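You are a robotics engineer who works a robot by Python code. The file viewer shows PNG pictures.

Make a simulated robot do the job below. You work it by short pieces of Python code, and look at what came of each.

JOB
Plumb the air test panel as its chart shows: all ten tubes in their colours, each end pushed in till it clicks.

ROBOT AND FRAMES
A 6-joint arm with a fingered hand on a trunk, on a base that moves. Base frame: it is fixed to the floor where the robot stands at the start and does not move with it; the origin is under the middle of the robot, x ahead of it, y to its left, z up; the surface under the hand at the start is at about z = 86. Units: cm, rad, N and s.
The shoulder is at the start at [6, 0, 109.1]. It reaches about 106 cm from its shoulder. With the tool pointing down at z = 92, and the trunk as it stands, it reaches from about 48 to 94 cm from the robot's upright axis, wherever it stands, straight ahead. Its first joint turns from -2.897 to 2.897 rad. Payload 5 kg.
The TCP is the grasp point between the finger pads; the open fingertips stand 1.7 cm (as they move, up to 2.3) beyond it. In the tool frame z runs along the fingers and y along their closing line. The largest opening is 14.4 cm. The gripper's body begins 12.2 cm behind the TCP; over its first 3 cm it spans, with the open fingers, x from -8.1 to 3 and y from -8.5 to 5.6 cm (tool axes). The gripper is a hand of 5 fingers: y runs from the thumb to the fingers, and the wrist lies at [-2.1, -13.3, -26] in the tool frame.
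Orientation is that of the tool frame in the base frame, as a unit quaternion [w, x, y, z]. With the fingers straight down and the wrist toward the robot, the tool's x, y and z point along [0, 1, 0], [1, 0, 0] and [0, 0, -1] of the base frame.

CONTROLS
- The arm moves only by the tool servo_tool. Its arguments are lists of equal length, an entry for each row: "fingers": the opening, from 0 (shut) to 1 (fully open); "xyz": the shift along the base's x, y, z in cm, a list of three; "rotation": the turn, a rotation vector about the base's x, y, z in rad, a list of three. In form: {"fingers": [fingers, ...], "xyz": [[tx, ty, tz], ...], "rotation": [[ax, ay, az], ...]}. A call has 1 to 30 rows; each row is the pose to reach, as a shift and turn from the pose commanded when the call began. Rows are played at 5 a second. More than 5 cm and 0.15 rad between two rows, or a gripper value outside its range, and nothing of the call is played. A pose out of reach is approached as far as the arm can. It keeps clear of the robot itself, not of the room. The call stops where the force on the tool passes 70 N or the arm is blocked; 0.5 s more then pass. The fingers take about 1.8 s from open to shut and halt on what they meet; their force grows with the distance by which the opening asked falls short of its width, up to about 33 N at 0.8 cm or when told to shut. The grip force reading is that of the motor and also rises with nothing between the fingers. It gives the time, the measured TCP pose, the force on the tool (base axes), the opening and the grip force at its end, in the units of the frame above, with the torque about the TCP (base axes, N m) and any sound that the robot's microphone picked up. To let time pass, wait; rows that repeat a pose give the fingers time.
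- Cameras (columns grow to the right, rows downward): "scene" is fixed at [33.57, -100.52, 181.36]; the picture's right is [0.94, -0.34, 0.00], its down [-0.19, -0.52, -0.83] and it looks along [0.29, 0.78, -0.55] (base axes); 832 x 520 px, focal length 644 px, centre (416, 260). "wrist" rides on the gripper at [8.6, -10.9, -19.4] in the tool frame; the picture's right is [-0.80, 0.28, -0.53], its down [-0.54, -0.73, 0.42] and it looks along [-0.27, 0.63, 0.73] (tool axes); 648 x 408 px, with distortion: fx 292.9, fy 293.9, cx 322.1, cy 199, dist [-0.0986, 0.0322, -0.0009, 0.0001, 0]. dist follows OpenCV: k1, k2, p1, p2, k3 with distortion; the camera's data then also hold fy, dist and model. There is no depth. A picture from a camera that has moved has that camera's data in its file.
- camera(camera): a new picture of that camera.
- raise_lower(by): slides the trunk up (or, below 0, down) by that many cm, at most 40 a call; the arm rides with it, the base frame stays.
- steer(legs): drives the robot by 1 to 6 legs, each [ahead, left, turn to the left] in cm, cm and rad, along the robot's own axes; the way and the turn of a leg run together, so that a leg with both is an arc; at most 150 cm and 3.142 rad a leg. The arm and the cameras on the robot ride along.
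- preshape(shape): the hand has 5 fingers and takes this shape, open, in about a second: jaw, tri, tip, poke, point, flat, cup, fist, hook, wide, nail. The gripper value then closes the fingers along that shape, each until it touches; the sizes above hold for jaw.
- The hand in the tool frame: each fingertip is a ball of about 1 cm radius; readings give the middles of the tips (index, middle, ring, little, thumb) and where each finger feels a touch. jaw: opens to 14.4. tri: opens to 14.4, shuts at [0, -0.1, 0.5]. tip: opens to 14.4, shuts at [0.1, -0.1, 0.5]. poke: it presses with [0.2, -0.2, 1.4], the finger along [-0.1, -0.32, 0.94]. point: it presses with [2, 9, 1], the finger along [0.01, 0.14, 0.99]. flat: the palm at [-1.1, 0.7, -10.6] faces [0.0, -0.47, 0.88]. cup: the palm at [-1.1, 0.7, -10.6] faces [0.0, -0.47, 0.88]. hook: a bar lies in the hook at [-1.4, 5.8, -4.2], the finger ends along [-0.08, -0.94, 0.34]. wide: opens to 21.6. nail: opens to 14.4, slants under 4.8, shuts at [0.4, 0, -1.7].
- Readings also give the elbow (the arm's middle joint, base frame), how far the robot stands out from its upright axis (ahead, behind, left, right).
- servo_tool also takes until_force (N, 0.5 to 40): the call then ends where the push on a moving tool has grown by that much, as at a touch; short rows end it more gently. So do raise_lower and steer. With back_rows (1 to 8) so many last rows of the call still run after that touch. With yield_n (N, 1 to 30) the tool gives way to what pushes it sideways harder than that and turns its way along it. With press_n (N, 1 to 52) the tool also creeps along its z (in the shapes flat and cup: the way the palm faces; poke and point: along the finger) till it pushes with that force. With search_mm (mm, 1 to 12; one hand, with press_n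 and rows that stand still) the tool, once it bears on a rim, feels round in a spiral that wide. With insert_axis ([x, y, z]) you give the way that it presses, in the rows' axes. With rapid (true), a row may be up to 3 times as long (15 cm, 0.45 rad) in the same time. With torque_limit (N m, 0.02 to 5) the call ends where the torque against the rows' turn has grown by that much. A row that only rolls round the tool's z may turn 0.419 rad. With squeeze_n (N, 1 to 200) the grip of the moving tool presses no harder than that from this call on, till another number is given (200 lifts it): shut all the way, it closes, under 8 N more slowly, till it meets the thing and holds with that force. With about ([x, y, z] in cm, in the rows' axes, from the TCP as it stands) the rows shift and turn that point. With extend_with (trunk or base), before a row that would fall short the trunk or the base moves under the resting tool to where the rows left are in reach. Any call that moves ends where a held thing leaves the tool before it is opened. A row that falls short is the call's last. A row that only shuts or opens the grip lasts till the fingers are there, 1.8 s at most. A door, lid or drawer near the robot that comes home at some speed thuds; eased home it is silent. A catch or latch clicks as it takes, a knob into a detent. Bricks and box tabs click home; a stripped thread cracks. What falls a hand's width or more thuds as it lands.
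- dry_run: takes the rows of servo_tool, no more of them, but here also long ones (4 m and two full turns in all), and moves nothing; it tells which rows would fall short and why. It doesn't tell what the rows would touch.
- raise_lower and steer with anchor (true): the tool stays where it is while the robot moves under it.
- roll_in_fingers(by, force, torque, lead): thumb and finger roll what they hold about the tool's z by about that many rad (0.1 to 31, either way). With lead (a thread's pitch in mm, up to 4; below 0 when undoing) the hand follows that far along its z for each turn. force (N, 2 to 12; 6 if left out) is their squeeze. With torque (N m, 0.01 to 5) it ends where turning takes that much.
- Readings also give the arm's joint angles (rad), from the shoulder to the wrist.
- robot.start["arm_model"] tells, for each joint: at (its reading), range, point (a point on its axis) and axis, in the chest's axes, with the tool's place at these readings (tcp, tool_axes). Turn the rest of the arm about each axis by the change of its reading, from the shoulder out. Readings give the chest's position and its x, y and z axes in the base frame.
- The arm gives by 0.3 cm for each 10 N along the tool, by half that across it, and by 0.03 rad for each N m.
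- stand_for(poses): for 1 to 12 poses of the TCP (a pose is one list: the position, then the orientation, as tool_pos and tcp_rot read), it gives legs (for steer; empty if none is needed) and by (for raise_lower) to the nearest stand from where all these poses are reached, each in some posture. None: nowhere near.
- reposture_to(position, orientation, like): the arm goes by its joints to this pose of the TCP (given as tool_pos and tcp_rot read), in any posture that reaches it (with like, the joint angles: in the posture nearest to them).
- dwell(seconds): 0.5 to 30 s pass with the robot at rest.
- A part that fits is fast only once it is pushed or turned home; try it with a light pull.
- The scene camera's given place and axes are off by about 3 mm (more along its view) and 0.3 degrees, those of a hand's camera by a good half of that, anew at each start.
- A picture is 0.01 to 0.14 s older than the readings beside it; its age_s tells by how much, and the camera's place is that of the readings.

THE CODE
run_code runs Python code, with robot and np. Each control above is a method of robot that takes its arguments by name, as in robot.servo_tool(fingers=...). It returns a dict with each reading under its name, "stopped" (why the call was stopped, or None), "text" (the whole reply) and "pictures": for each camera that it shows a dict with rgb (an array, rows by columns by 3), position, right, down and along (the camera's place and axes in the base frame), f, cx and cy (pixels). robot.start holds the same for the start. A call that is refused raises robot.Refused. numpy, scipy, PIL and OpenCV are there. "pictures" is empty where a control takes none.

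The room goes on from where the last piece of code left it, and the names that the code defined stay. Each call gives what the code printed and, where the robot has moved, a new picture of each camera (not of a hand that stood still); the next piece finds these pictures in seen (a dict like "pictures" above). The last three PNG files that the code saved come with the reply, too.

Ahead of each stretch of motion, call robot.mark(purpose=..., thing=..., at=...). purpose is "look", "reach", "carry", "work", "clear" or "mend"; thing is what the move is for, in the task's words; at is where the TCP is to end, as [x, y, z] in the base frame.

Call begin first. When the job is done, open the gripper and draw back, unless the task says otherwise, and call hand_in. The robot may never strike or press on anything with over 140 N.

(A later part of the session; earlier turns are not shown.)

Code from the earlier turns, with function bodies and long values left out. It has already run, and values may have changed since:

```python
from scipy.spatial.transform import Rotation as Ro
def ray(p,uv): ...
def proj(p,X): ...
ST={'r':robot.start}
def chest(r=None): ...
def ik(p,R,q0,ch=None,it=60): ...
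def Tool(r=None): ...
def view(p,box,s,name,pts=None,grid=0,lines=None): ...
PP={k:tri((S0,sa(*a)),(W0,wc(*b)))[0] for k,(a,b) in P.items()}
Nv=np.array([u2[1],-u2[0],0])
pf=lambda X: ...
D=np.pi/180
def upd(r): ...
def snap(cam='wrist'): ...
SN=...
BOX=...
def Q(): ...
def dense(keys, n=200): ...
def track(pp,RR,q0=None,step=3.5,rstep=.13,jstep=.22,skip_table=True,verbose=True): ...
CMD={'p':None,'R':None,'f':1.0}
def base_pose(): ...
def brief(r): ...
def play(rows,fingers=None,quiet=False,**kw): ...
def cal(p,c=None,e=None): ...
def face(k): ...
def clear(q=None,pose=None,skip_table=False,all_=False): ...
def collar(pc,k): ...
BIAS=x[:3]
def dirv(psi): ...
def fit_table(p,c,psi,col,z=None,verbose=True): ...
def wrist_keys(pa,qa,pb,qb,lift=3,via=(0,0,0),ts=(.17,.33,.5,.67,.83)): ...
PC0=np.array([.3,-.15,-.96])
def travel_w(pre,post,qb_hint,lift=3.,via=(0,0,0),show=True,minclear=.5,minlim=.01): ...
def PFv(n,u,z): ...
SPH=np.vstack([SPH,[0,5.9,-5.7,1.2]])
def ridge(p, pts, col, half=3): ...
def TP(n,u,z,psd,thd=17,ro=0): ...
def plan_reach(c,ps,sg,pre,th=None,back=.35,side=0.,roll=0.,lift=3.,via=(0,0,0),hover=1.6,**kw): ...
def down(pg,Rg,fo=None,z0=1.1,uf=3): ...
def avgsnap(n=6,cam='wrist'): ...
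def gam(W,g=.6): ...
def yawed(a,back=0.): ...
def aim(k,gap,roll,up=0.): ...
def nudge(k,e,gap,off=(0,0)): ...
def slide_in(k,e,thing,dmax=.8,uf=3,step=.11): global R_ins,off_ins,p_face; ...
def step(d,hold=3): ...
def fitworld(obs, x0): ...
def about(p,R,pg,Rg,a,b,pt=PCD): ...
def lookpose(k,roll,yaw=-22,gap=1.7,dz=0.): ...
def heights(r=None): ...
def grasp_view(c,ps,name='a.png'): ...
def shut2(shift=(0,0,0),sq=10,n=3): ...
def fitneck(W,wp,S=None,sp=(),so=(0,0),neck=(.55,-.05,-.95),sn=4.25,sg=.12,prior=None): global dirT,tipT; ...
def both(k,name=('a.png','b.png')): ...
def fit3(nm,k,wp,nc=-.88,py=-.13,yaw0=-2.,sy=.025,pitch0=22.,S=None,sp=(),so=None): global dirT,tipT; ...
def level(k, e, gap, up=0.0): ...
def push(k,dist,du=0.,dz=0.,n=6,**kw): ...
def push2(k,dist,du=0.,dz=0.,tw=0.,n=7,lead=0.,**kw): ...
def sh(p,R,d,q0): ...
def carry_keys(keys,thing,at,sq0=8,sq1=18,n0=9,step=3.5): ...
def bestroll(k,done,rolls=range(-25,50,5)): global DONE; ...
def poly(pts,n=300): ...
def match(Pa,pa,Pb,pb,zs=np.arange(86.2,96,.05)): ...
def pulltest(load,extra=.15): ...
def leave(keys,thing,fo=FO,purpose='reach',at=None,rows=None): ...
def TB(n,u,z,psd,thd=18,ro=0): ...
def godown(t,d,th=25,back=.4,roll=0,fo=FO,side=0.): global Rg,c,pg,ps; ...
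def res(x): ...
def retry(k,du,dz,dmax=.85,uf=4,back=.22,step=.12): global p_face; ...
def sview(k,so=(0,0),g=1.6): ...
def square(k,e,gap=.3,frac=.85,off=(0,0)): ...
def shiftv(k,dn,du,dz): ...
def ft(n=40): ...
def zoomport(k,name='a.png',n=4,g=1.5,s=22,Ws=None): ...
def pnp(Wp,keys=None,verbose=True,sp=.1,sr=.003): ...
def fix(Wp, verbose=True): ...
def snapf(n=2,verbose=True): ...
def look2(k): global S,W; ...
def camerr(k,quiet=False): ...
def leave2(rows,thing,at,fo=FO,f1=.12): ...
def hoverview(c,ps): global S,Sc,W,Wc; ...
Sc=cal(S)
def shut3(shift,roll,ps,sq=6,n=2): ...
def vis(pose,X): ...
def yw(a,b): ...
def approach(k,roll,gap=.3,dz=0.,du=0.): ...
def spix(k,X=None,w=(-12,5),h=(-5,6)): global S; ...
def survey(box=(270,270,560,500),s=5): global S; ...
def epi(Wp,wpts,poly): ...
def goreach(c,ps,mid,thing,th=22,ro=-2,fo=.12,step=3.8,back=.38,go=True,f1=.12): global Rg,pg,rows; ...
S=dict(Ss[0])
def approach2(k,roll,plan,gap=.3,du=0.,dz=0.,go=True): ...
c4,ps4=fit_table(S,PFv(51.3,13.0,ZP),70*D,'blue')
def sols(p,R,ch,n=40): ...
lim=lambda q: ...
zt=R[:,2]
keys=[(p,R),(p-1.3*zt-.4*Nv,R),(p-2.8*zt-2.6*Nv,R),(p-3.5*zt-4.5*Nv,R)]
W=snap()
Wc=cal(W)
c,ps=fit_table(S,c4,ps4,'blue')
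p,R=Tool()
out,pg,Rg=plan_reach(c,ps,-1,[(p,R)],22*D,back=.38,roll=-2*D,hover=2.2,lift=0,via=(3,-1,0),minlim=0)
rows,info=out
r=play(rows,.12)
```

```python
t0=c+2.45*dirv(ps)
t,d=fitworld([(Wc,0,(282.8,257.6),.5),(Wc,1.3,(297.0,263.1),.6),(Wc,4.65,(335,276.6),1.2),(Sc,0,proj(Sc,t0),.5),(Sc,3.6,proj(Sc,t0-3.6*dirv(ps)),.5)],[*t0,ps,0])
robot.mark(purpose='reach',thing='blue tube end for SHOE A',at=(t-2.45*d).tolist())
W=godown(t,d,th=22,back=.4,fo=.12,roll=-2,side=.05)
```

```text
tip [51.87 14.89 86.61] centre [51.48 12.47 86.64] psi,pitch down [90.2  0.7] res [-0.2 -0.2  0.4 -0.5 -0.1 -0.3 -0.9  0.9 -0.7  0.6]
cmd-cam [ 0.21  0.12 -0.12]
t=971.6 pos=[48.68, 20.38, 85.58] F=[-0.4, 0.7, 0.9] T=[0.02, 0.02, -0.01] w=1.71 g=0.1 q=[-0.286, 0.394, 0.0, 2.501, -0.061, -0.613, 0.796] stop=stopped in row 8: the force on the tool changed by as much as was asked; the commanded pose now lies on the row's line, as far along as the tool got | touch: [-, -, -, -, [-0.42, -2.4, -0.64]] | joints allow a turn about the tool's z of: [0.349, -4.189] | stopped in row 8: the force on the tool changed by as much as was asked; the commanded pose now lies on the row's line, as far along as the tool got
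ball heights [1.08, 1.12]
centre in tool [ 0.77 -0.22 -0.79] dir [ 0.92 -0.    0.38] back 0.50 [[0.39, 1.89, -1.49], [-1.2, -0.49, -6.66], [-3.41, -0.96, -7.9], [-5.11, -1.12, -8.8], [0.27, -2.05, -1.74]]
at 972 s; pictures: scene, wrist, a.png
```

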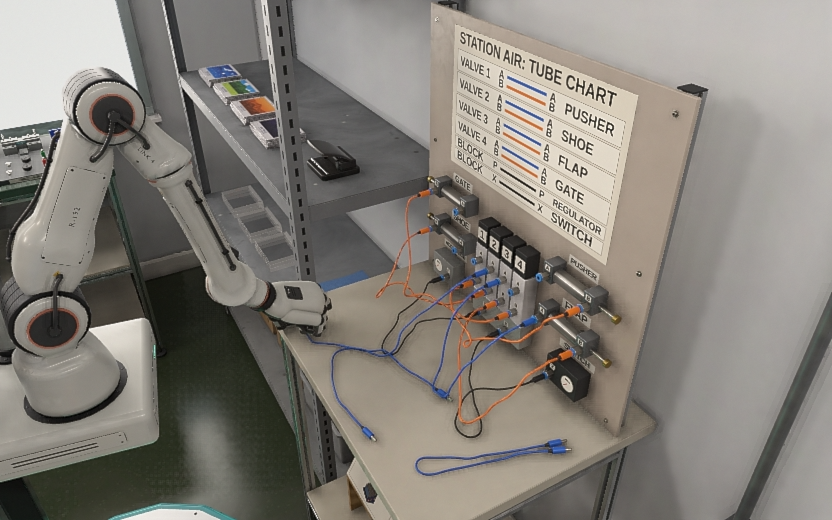

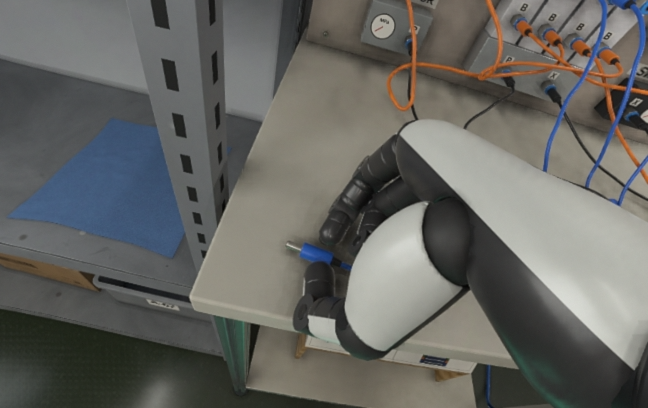

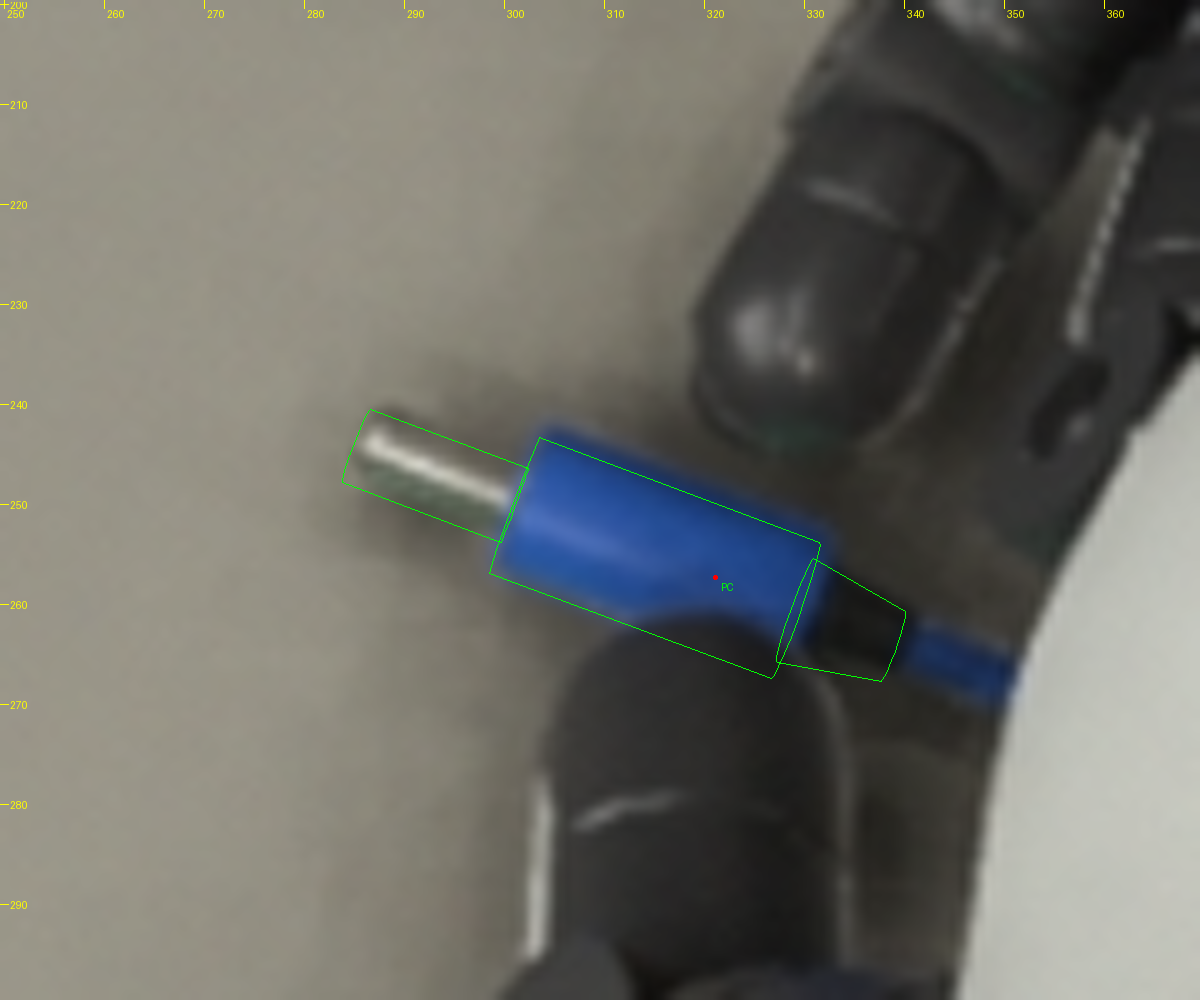

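```python
robot.mark(purpose='work',thing='pinch blue tube end',at=Tool()[0].tolist())
r=shut3(.08*dirv(ps+np.pi/2)+.03*dirv(ps),0,ps)
W=grasp_view(c,ps)
k='shoeA'
tipT=np.array([3.04,-.13,.1]);dirT=np.array([np.cos(21*D),0,np.sin(21*D)])
qh=np.array([-.3,.7,0,1.2,-1.2,1.4,1.8])
for ro in (-20,-12,-5,0,8,15,25):
    qf=ik(*aim(k,-1.6,ro),qh)[0];ql,el=ik(*lookpose(k,ro,-22,2.,.8),qh);print(ro,qf.round(2),clear(qf,skip_table=True,all_=True)[:3],'look',ql[3].round(2),round(el,3),clear(ql,skip_table=True))
print({kk:pf(face(kk)).round(1).tolist() for kk in PP});print(BOX)
```

```text
t=973.5 pos=[48.62, 20.38, 85.52] F=[-0.6, 1.2, 3.0] T=[-0.06, 0.04, -0.01] w=0.54 g=5.5 q=[-0.29, 0.396, 0.0, 2.501, -0.056, -0.616, 0.794] stop=None | touch: [[0.28, 0.38, -1.32], -, -, -, [0.23, -0.67, -1.36]] | joints allow a turn about the tool's z of: [0.349, -4.189]
[[0.5, 1.17, -1.63], [-1.16, -0.44, -7.92], [-3.54, -0.77, -8.87], [-5.22, -0.89, -9.71], [0.29, -1.46, -1.79]] [1.17, 1.13]
-20 [-0.45  0.98  0.    1.02 -1.58  1.58  1.86] [(1.5, 'parts:cam'), (2.0, 'gateA:kn1'), (2.3, 'gateB:carp')] look 0.38 0.0 (1.1, 'panel:cam')
-12 [-0.42  0.92  0.    1.05 -1.42  1.48  1.87] [(2.2, 'gateB:thb3'), (2.6, 'gateA:kn1'), (2.6, 'parts:idx')] look 0.63 0.0 (0.8, 'gateB:thb3')
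-5 [-0.38  0.88  0.    1.08 -1.27  1.39  1.86] [(2.4, 'gateB:thb3'), (2.6, 'parts:idx'), (3.0, '1A:idx2')] look 0.77 0.0 (1.0, 'gateB:thb3')
0 [-0.36  0.85  0.    1.09 -1.17  1.33  1.84] [(2.6, '1A:pip'), (2.6, 'parts:idx'), (2.7, 'gateB:thb3')] look 0.86 0.0 (1.3, 'gateB:thb3')
8 [-0.31  0.82  0.    1.11 -1.    1.25  1.8 ] [(2.1, '1A:pip'), (2.6, 'parts:idx'), (2.7, 'gateA:palm1')] look 0.98 0.0 (2.3, 'gateB:thb3')
15 [-0.27  0.8   0.    1.12 -0.84  1.19  1.74] [(1.8, '1A:pip'), (2.2, 'gateA:thb3'), (2.6, 'parts:idx')] look 1.07 0.0 (3.3, 'gateB:thb3')
25 [-0.2   0.78  0.    1.13 -0.6   1.13  1.63] [(1.4, 'gateA:thb3'), (1.8, '1A:pip'), (2.6, 'parts:idx')] look 1.19 0.0 (4.4, 'gateA:thb3')
{'gateB': [85.1, 10.0, 112.5], 'gateA': [85.1, -1.0, 112.5], 'shoeB': [85.1, 10.0, 102.5], 'shoeA': [85.1, -1.0, 102.5], 'reg': [85.1, 4.0, 91.8], '1A': [85.1, -8.9, 104.0], '1B': [85.1, -8.9, 98.5], '2A': [85.1, -13.3, 104.0], '2B': [85.1, -13.3, 98.5], 'P': [85.1, -11.5, 91.8], 'X': [85.1, -19.5, 91.8], 'sw': [85.1, -35.0, 91.8], '3A': [85.1, -17.7, 104.0], '3B': [85.1, -17.7, 98.5], '4A': [85.1, -22.1, 104.0], '4B': [85.1, -22.1, 98.5], 'pushA': [85.1, -29.9, 112.5], 'pushB': [85.1, -41.0, 112.5], 'flapA': [85.1, -30.0, 102.5], 'flapB': [85.1, -41.0, 102.5]}
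{'table': ((46.7, -51.5, 80), (100.8, 20, 85.53)), 'panel': ((90.5, -51, 85), (95, 20, 156)), 'parts': ((86.8, -46.5, 88), (92, 15.5, 116)), 'board': ((56.5, 22.85, 104), (101, 120, 108.6)), 'post': ((56.3, 22.85, 0), (60.3, 27, 200)), 'board2': ((56.5, 22.85, 150), (101, 120, 160)), 'lockout': ((-10, -80, 0), (44, -51, 105.5))}
at 974 s; pictures: scene, wrist, a.png
```

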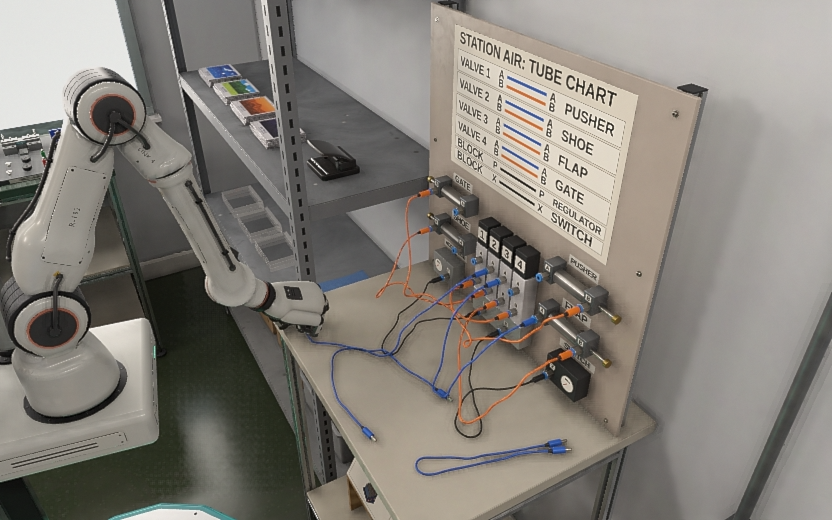

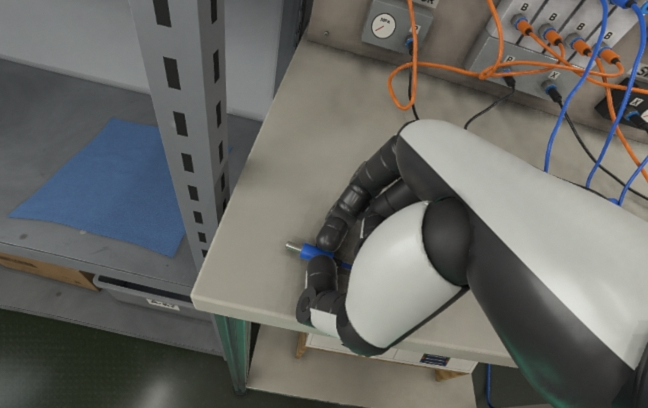

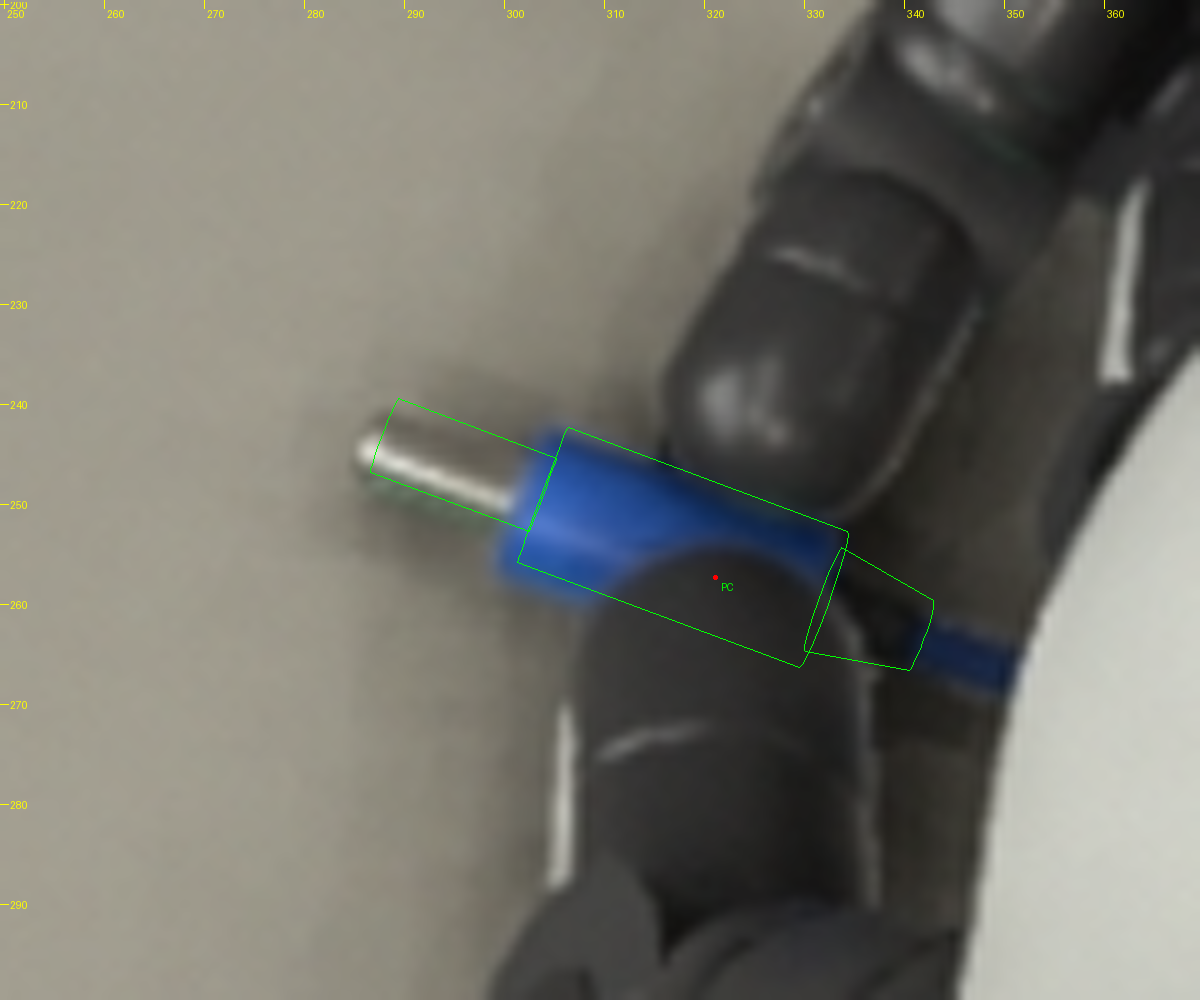

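```python
S=snap('scene');Sc=cal(S)
view(S,(365,170,505,320),7,'b.png',None,10)
view(Wc,(360,0,600,140),5,'a.png',None,10)
for n_,s_ in zip(SN,SPH): print(n_,s_.round(1))
```

```text
idx [ 0.2  1.6 -1.6  1. ]
thb [ 0.2 -1.6 -1.9  1. ]
idx2 [ 0.3  3.8 -3.2  1.1]
kn1 [ 1.   4.5 -8.   2. ]
kn2 [-3.   4.  -8.   2.2]
kn4 [ -6.5   3.5 -10.    1.8]
lit [-6.3  3.1 -5.7  1.1]
mid [-1.4  2.5 -4.2  1.1]
thb2 [-0.2 -4.9 -2.7  1.2]
thb3 [ 1.  -6.  -9.   2.5]
palm1 [  0.   -2.  -13.    3.4]
palm2 [ -5.   -2.  -13.    3.2]
carp [ -2.   -7.  -18.    4.5]
wrist [ -2.1 -13.3 -26.    5.8]
cam [  8.8 -11.2 -19.8   1.6]
pip [ 0.3  6.2 -5.5  1.3]
at 974 s; pictures: b.png, a.png
```

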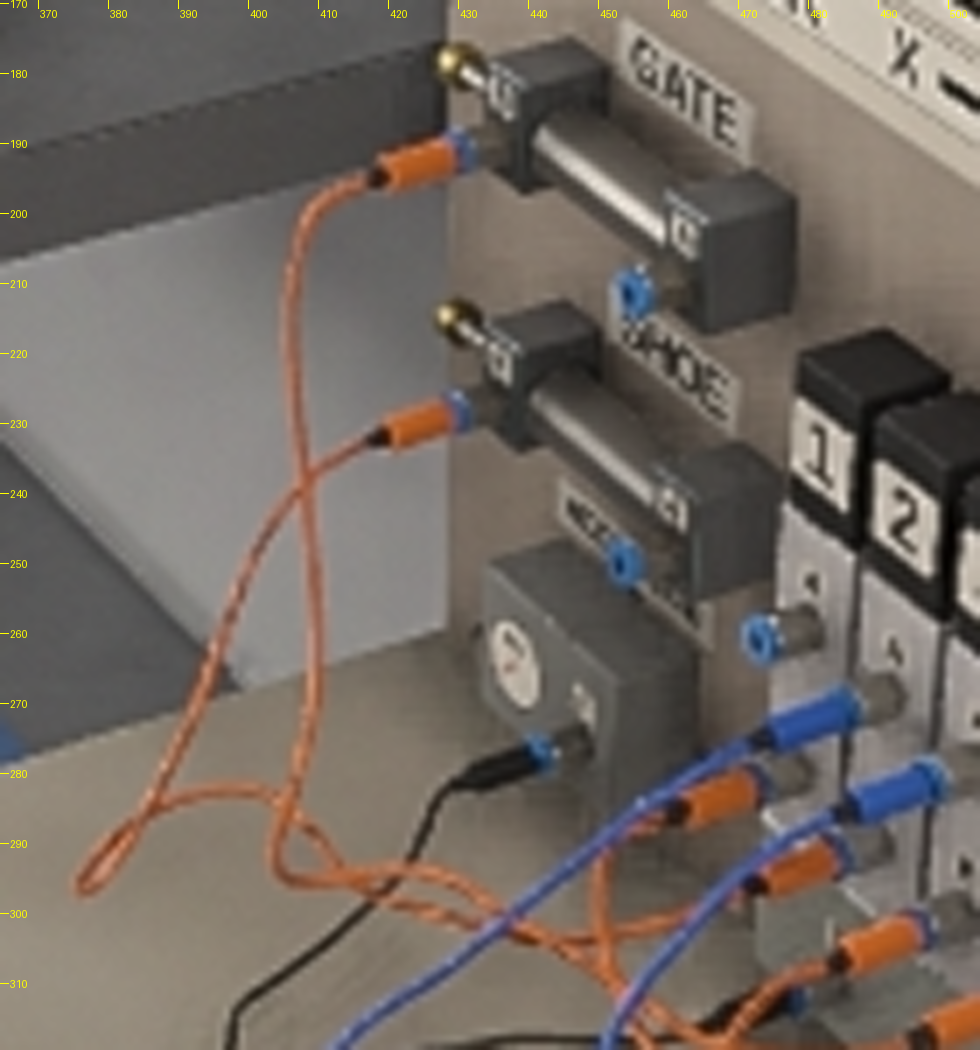

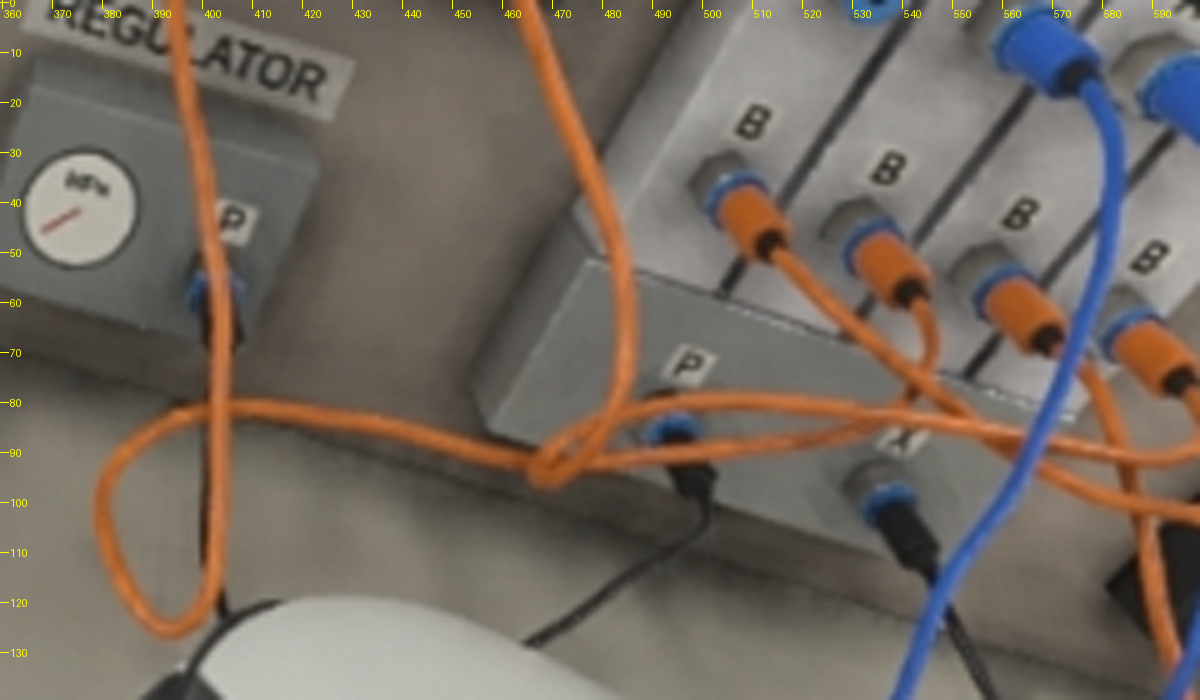

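```python
poly34=[(417,195),(410,198),(407,205),(405.7,218),(407,233),(409,250),(409.4,268),(406.5,282),(404,292),(406,295.5),(415,295),(425,294),(437,301)]
epi(Wc,[(465,0),(471,17),(479,37),(484,55),(484,72),(478,88),(467,95),(490,82),(520,80)],poly34)
O34=np.array([PFv(*x) for x in [(80.7,10,112.5),(78.8,9.2,111.8),(77.5,7.5,110)]])
for uv in poly34[2:6]:
    print(uv,[pf(x).round(1).tolist() for x in [ (lambda o,v:o+v*((n_-pf(o)[0])/(v@Nv)))(*ray(Sc,uv)) for n_ in (75,76.5,78)]])
for ro in (0,15):
    for nm,(pp_,RR_) in (('look',lookpose(k,ro,-22,2.,.8)),('ins',aim(k,-1.3,ro))):
        print(ro,nm,{n_:pf(pp_+RR_@s_[:3]).round(0).tolist() for n_,s_ in zip(SN,SPH) if n_ in('thb2','thb3','palm1','palm2','carp','lit','kn4','wrist')})
```

```text
(465, 0) [ 75.5   2.7 103. ] 0.6
(471, 17) [ 74.7   1.6 101.9] 1.1
(479, 37) [ 74.3  -0.1 100.5] 0.8
(484, 55) [73.2 -1.2 99.3] 0.5
(484, 72) [72.1 -1.8 98. ] 0.7
(478, 88) [77.8 -5.3 93.9] 0.2
(467, 95) [72.7 -1.8 94.8] 0.2
(490, 82) [75.1 -4.7 96.1] 0.2
(520, 80) [74.8 -7.8 97.5] 0.1
(407, 205) [[75.0, 2.3, 115.3], [76.5, 5.0, 113.6], [78.0, 7.8, 111.9]]
(405.7, 218) [[75.0, 3.0, 111.8], [76.5, 5.7, 110.0], [78.0, 8.5, 108.2]]
(407, 233) [[75.0, 2.4, 108.3], [76.5, 5.2, 106.4], [78.0, 7.9, 104.5]]
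(409, 250) [[75.0, 1.6, 104.3], [76.5, 4.3, 102.3], [78.0, 7.0, 100.3]]
0 look {'kn4': [70.0, 0.0, 109.0], 'lit': [72.0, -0.0, 105.0], 'thb2': [81.0, 5.0, 105.0], 'thb3': [80.0, 6.0, 111.0], 'palm1': [77.0, 3.0, 114.0], 'palm2': [72.0, 5.0, 113.0], 'carp': [75.0, 9.0, 118.0], 'wrist': [75.0, 16.0, 126.0]}
0 ins {'kn4': [74.0, -5.0, 109.0], 'lit': [75.0, -4.0, 105.0], 'thb2': [82.0, 4.0, 104.0], 'thb3': [81.0, 5.0, 110.0], 'palm1': [79.0, 1.0, 114.0], 'palm2': [74.0, 1.0, 112.0], 'carp': [75.0, 6.0, 118.0], 'wrist': [72.0, 12.0, 125.0]}
15 look {'kn4': [69.0, -1.0, 108.0], 'lit': [72.0, -0.0, 104.0], 'thb2': [81.0, 4.0, 106.0], 'thb3': [79.0, 4.0, 112.0], 'palm1': [76.0, 1.0, 115.0], 'palm2': [71.0, 3.0, 113.0], 'carp': [74.0, 6.0, 120.0], 'wrist': [72.0, 11.0, 128.0]}
15 ins {'kn4': [74.0, -6.0, 107.0], 'lit': [75.0, -5.0, 104.0], 'thb2': [82.0, 3.0, 105.0], 'thb3': [81.0, 3.0, 112.0], 'palm1': [79.0, -2.0, 114.0], 'palm2': [74.0, -2.0, 112.0], 'carp': [75.0, 2.0, 119.0], 'wrist': [72.0, 6.0, 128.0]}
at 974 s; pictures: none, as the robot has not moved
```

```python
roll=12
p,R=Tool();pl,Rl=lookpose(k,roll,yaw=-22,gap=2.0,dz=1.2)
post=[TP(71,-3.5,108,0,21,10),TP(76.5,-2.2,107.3,-9,21,12),(pl,Rl)]
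qb=ik(*post[0],qh)[0];print(qb)
out=travel_w([(p,R),(p+[0,0,1.2],R),(p+[0,0,2.8],R),(p+[.3,-.3,5],R)],post,qb,lift=2,via=(0,0,0),minlim=0)
rows,info=out
print([(pf(a+b@PC0).round(0).tolist(),round(np.degrees(np.arctan2(*(b@dirT)[[1,0]]))),round(np.degrees(np.arcsin((b@dirT)[2])))) for a,b in rows])
robot.mark(purpose='carry',thing='blue tube end to SHOE A',at=pl.tolist())
r=play([(p+[0,0,.5],R)]+rows+[rows[-1]],0.0,squeeze_n=18)
look2(k);spix(k)
```

```text
[-0.31  0.43  0.    1.58 -1.    1.26  1.99]
{'ok': True, 'n': 22, 'lim': 0.04, 'minj6': 0.0, 'clear': (1.0, 'table:thb2'), 'qend': array([-0.35,  0.84,  0.  ,  1.03, -1.03,  1.56,  2.  ])}
[([51.0, 12.0, 88.0], 90, 1), ([51.0, 12.0, 92.0], 90, 1), ([53.0, 10.0, 94.0], 85, 2), ([54.0, 9.0, 95.0], 79, 3), ([56.0, 8.0, 97.0], 72, 3), ([57.0, 8.0, 97.0], 70, 3), ([57.0, 8.0, 97.0], 70, 3), ([57.0, 7.0, 98.0], 67, 3), ([59.0, 6.0, 100.0], 60, 3), ([61.0, 5.0, 101.0], 53, 2), ([62.0, 3.0, 102.0], 46, 1), ([64.0, 2.0, 104.0], 39, 0), ([65.0, 1.0, 105.0], 32, -1), ([66.0, -0.0, 106.0], 25, -2), ([68.0, -1.0, 106.0], 18, -2), ([69.0, -2.0, 107.0], 11, -1), ([70.0, -3.0, 108.0], 4, 0), ([72.0, -4.0, 108.0], -3, 0), ([75.0, -3.0, 107.0], -8, 0), ([78.0, -1.0, 106.0], -11, 0), ([80.0, -0.0, 105.0], -12, 0), ([80.0, 0.0, 104.0], -13, 0)]
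t=975.6 pos=[54.77, 16.95, 96.25] F=[0.1, 0.4, -0.3] T=[0.01, 0.0, 0.01] w=0.21 g=8.2 q=[-0.234, 0.133, 0.0, 2.353, -0.503, -0.002, 1.243] stop=None | touch: [[0.11, 0.45, -0.9], -, -, -, [0.17, -0.63, -1.06]] | out of reach, approached as far as the arm can: row 9 (row 9: the arm can't take that pose from this posture; short by 1.1 cm and 0.052 rad) | joints allow a turn about the tool's z of: [0.0, 0.0]
pose-cmd: cam [-23.65   7.58  -6.3 ] reading [-23.46   7.65  -6.44] fixed [-23.64   7.54  -6.4 ]
[[0.44, 1.14, -1.58], [-1.16, -0.39, -8.37], [-3.6, -0.57, -9.24], [-5.34, -0.77, -10.04], [0.35, -1.43, -1.8]] so [-0.03  0.07]
model tip [326.28 277.45] front [325.67 281.01]
    [314 315 316 317 318 319 320 321 322 323 324 325 326 327 328 329 330]
272 [133 141 147 150 151 153 154 155 156 157 158 158 159 158 159 159 159]
273 [113 121 131 140 147 149 151 152 152 152 155 156 157 159 159 159 159]
274 [126 116 112 120 129 138 145 148 149 149 151 153 155 156 157 158 157]
275 [142 135 127 115 110 117 127 136 145 147 149 150 150 151 153 154 153]
276 [149 143 141 137 128 117 108 115 125 134 142 146 147 149 150 151 153]
277 [155 150 147 146 143 139 131 120 112 112 123 132 141 144 146 148 150]
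278 [157 156 153 153 149 147 144 140 132 122 110 111 121 129 140 145 147]
279 [157 158 157 157 153 151 150 148 145 142 133 121 108 108 119 129 141]
280 [155 158 156 158 156 156 155 152 150 149 145 141 131 119 105 108 120]
281 [155 155 156 159 159 158 158 157 155 152 151 148 144 139 128 111 101]
282 [154 154 155 156 157 159 158 158 158 158 155 152 148 145 142 136 124]
at 976 s; pictures: scene, wrist, a.png, b.png, c.png
```

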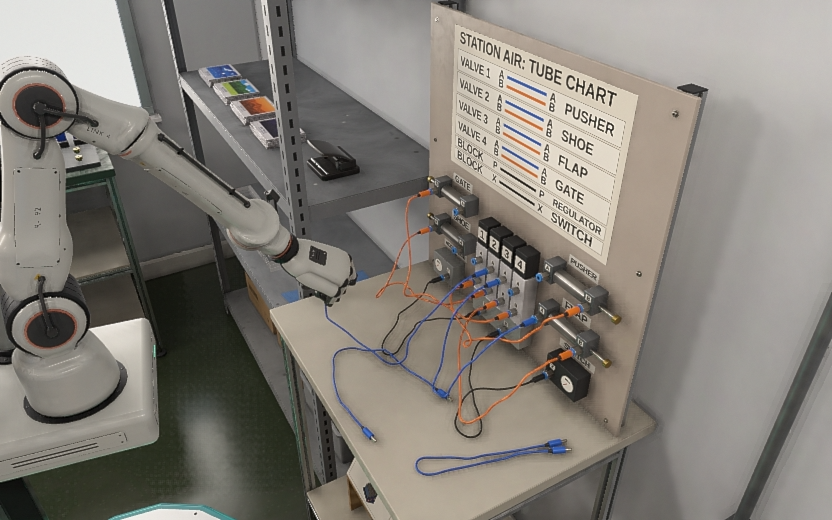

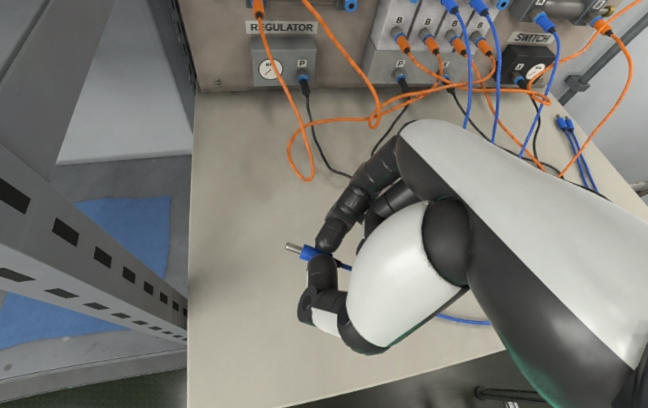

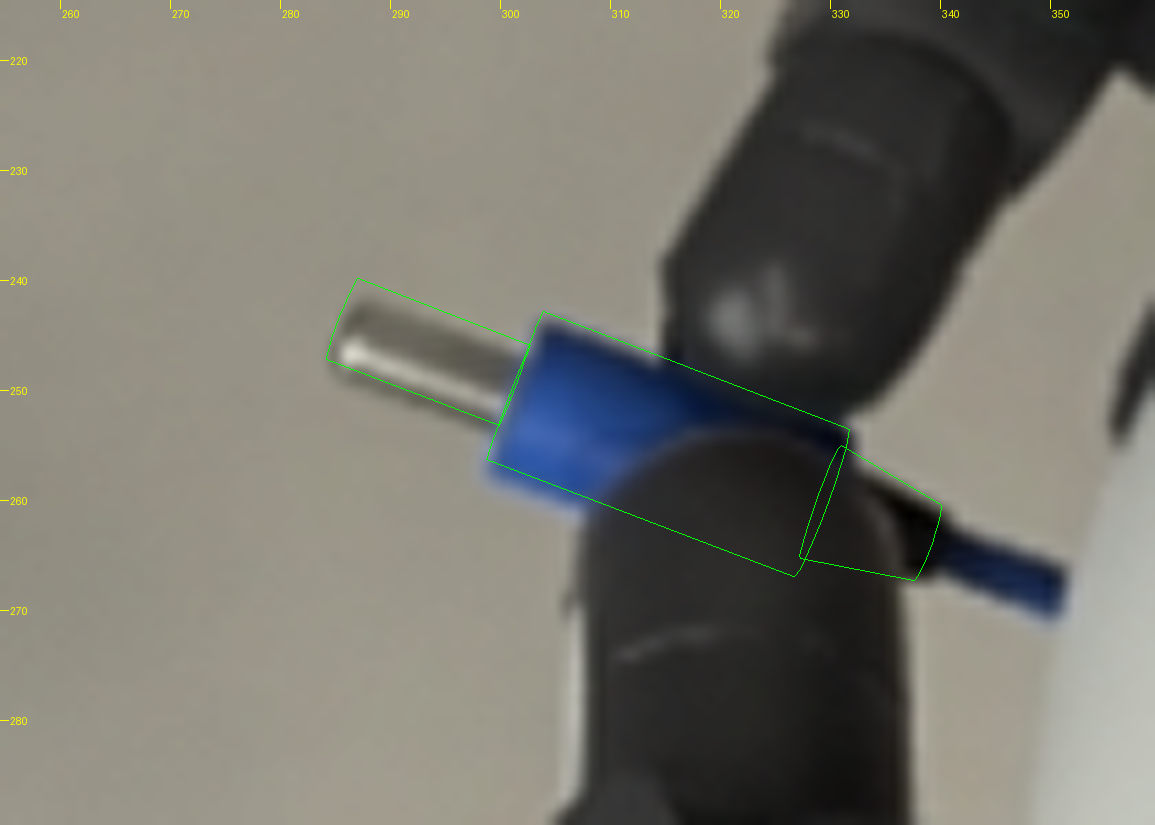

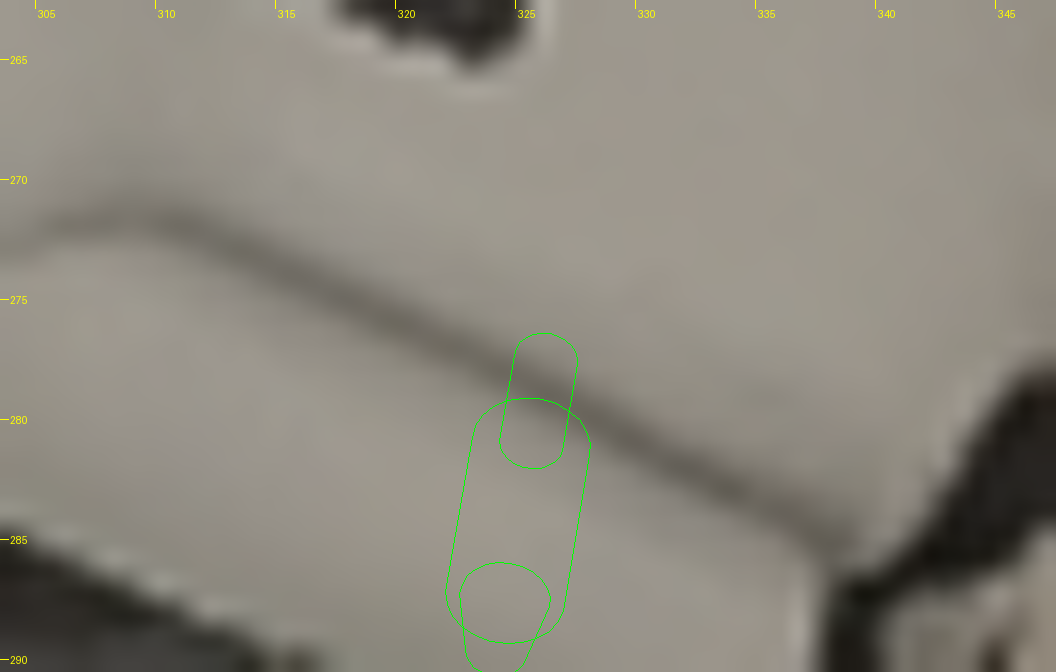

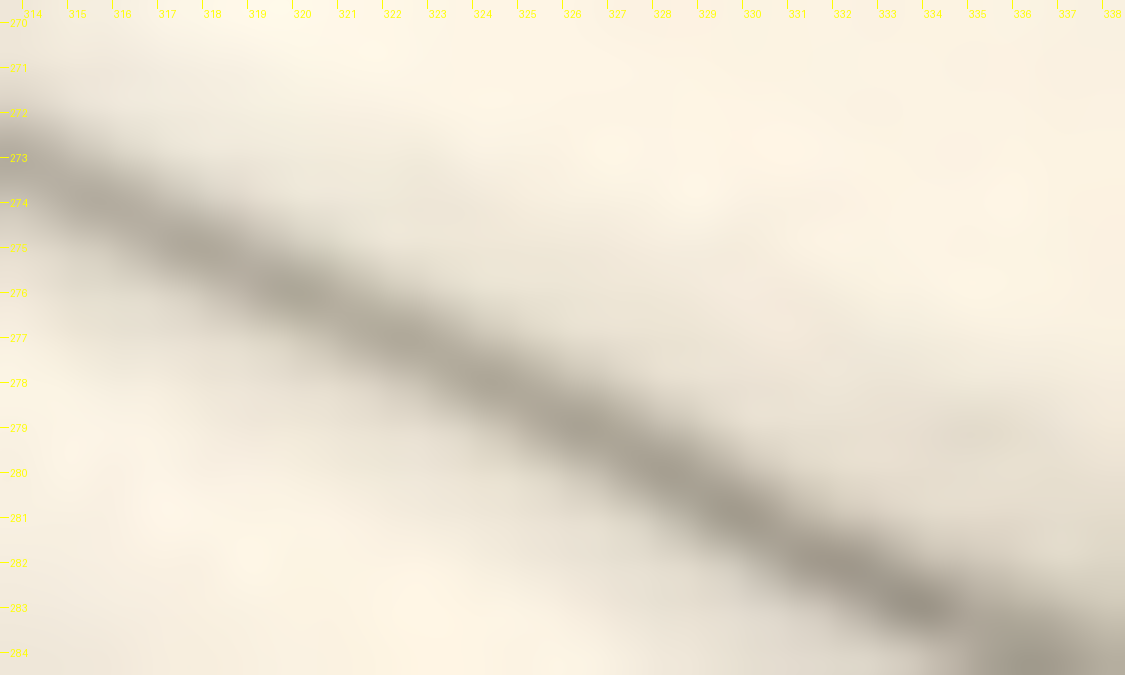

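```python
CMD['p']=None;CMD['R']=None
p,R=Tool();qa=Q()
mk=wrist_keys(p,qa,post[0][0],qb,lift=1.5,via=np.zeros(3),ts=(.14,.28,.42,.56,.7,.85))
rows=[(a,b) for a,b,c_ in mk];print([c_.round(2).tolist() for a,b,c_ in mk])
r2,info=track(*dense([rows[-1]]+post),q0=mk[-1][2],step=3.3);rows=rows+r2
def args(rows):
    p0,R0=base_pose();return dict(fingers=[0.]*len(rows),xyz=[(a-p0).tolist() for a,b in rows],rotation=[Ro.from_matrix(b@R0.T).as_rotvec().tolist() for a,b in rows])
a_=args(rows);print(np.linalg.norm(np.diff(np.vstack([[0,0,0],a_['xyz']]),axis=0),axis=1).round(1),[round(Ro.from_matrix(b[1]@a[1].T).magnitude(),3) for a,b in zip([(p,R)]+rows,rows)])
print(robot.dry_run(**a_)['text'])
```

```text
[[-0.24, 0.13, 0.0, 2.27, -0.57, 0.17, 1.35], [-0.25, 0.13, 0.0, 2.18, -0.64, 0.35, 1.45], [-0.26, 0.16, 0.0, 2.09, -0.71, 0.53, 1.55], [-0.27, 0.2, 0.0, 1.98, -0.78, 0.7, 1.66], [-0.29, 0.26, 0.0, 1.86, -0.85, 0.88, 1.76], [-0.3, 0.34, 0.0, 1.73, -0.92, 1.07, 1.87]]
{'ok': True, 'n': 8, 'lim': 0.83, 'minj6': 1.07, 'clear': (2.8, 'gateB:thb3'), 'qend': array([-0.35,  0.84,  0.  ,  1.03, -1.03,  1.56,  2.  ])}
[3.4 3.2 3.1 2.9 2.8 2.9 0.7 1.4 1.9 2.6 2.6 2.6 1.8 0.9] [0.149, 0.156, 0.164, 0.172, 0.18, 0.203, 0.052, 0.103, 0.102, 0.074, 0.053, 0.036, 0.014, 0.004]
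every row is in reach
fingertips at the last pose, as now bent (base frame): [[78.8, 11.8, 104.1], [74.9, 12.9, 109.9], [72.4, 13.8, 110.0], [70.6, 14.3, 110.1], [79.0, 14.2, 104.8]]
at 976 s; pictures: scene, wrist
```

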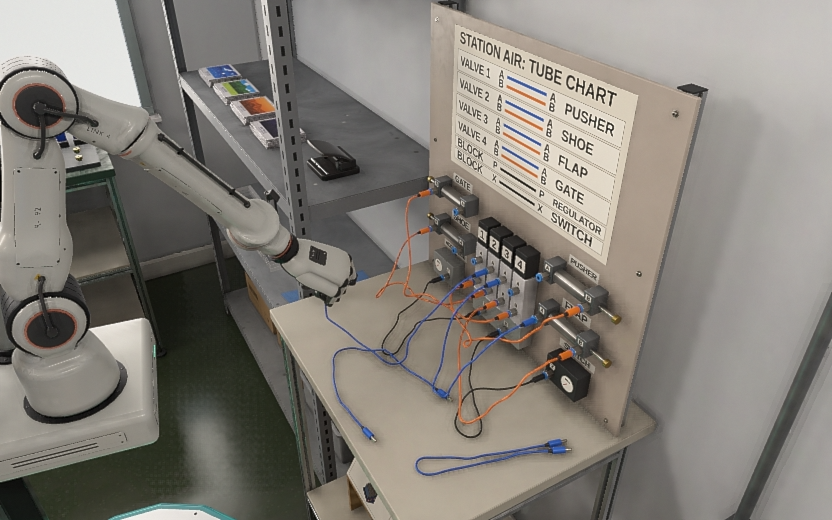

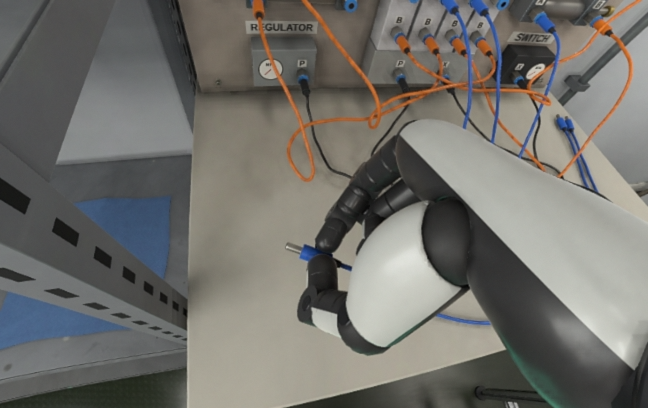

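```python
print('expected tips',pl+Rl@np.array(ST['r']['fingertips'][0]),pl+Rl@np.array(ST['r']['fingertips'][4]))
mk=wrist_keys(p,qa,post[0][0],qb,lift=1.5,via=np.zeros(3),ts=(.12,.24,.355,.465,.57,.675,.775,.87))
rows=[(a,b) for a,b,c_ in mk]
r2,info=track(*dense([rows[-1]]+post),q0=mk[-1][2],step=3.3);rows=rows+r2[1:]
st=[round(Ro.from_matrix(b[1]@a[1].T).magnitude(),3) for a,b in zip([(p,R)]+rows,rows)];print(st)
if max(st)>.149: rows=[(a,b) for a,b,c_ in mk]+r2
tx=robot.dry_run(**args(rows))['text'];print(tx)
assert 'every row is in reach' in tx and np.linalg.norm(pl+Rl@np.array(ST['r']['fingertips'][0])-[78.8,11.8,104.1])<.4
robot.mark(purpose='carry',thing='blue tube end to SHOE A',at=pl.tolist())
r=play(rows+[rows[-1]],0.0)
look2(k);spix(k)
```

```text
expected tips [ 78.7   11.88 104.05] [ 79.08  14.33 104.76]
{'ok': True, 'n': 7, 'lim': 0.85, 'minj6': 1.1, 'clear': (2.8, 'gateB:thb3'), 'qend': array([-0.35,  0.84,  0.  ,  1.03, -1.03,  1.56,  2.  ])}
[0.127, 0.133, 0.132, 0.131, 0.13, 0.135, 0.133, 0.131, 0.175, 0.102, 0.067, 0.045, 0.018, 0.005]
every row is in reach
fingertips at the last pose, as now bent (base frame): [[78.8, 11.8, 104.1], [74.9, 12.9, 109.9], [72.4, 13.8, 110.0], [70.6, 14.3, 110.1], [79.0, 14.2, 104.8]]
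t=979.8 pos=[79.07, 13.13, 102.62] F=[0.4, 0.1, -0.6] T=[0.01, 0.0, 0.02] w=0.18 g=7.8 q=[-0.351, 0.829, 0.0, 1.047, -1.031, 1.552, 2.012] stop=None | touch: [[0.16, 0.42, -1.04], -, -, -, [0.34, -0.59, -1.15]] | joints allow a turn about the tool's z of: [0.698, -1.571]
pose-cmd: cam [-0.02 -0.16  0.16] reading [-0.12 -0.12 -0.07] fixed [-0.03 -0.18  0.05]
[[0.44, 1.14, -1.58], [-1.23, -0.26, -8.39], [-3.63, -0.65, -9.32], [-5.34, -0.77, -10.04], [0.35, -1.43, -1.8]] so [ 0.35 -0.01]
model tip [446.21 248.08] front [440.51 248.53]
    [434 435 436 437 438 439 440 441 442 443 444 445 446 447 448 449 450]
243 [134  84  45 116 121 119 119 118 116 113 132 155  96  65  86  84 145]
244 [132 104  51 115 119 116 117 116 116 111 113 146 148  83  90 137 108]
245 [131 113  65 122 117 114 114 115 114 113 103 110 137 141  83 129  78]
246 [132 127  63 116 111 105  99 109 112 111 108  95 106 128 138  76  79]
247 [131 125  79  67  60  55  60  98 113 108  96  93  94 100 120 132  92]
248 [133 129  93  40  49  48  60 137 216 232 231 226 187  91 101 106 116]
249 [133 129 107  37  55  63  53  94 111 110 111 108  97  66  73  84  95]
250 [135 132 124  52  39  41  39  64  80  76  72  70  68  69  66  67  78]
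251 [135 136 130  55  38  47  49  64  81  81  79  78  76  75  72  70  65]
252 [137 137  78  49  59  95  90  84  80  79  76  74  73  73  71  70  64]
253 [138 121  53  49  57  94  84  83  82  80  80  78  76  75  74  73  68]
at 980 s; pictures: scene, wrist, a.png, b.png, c.png
```

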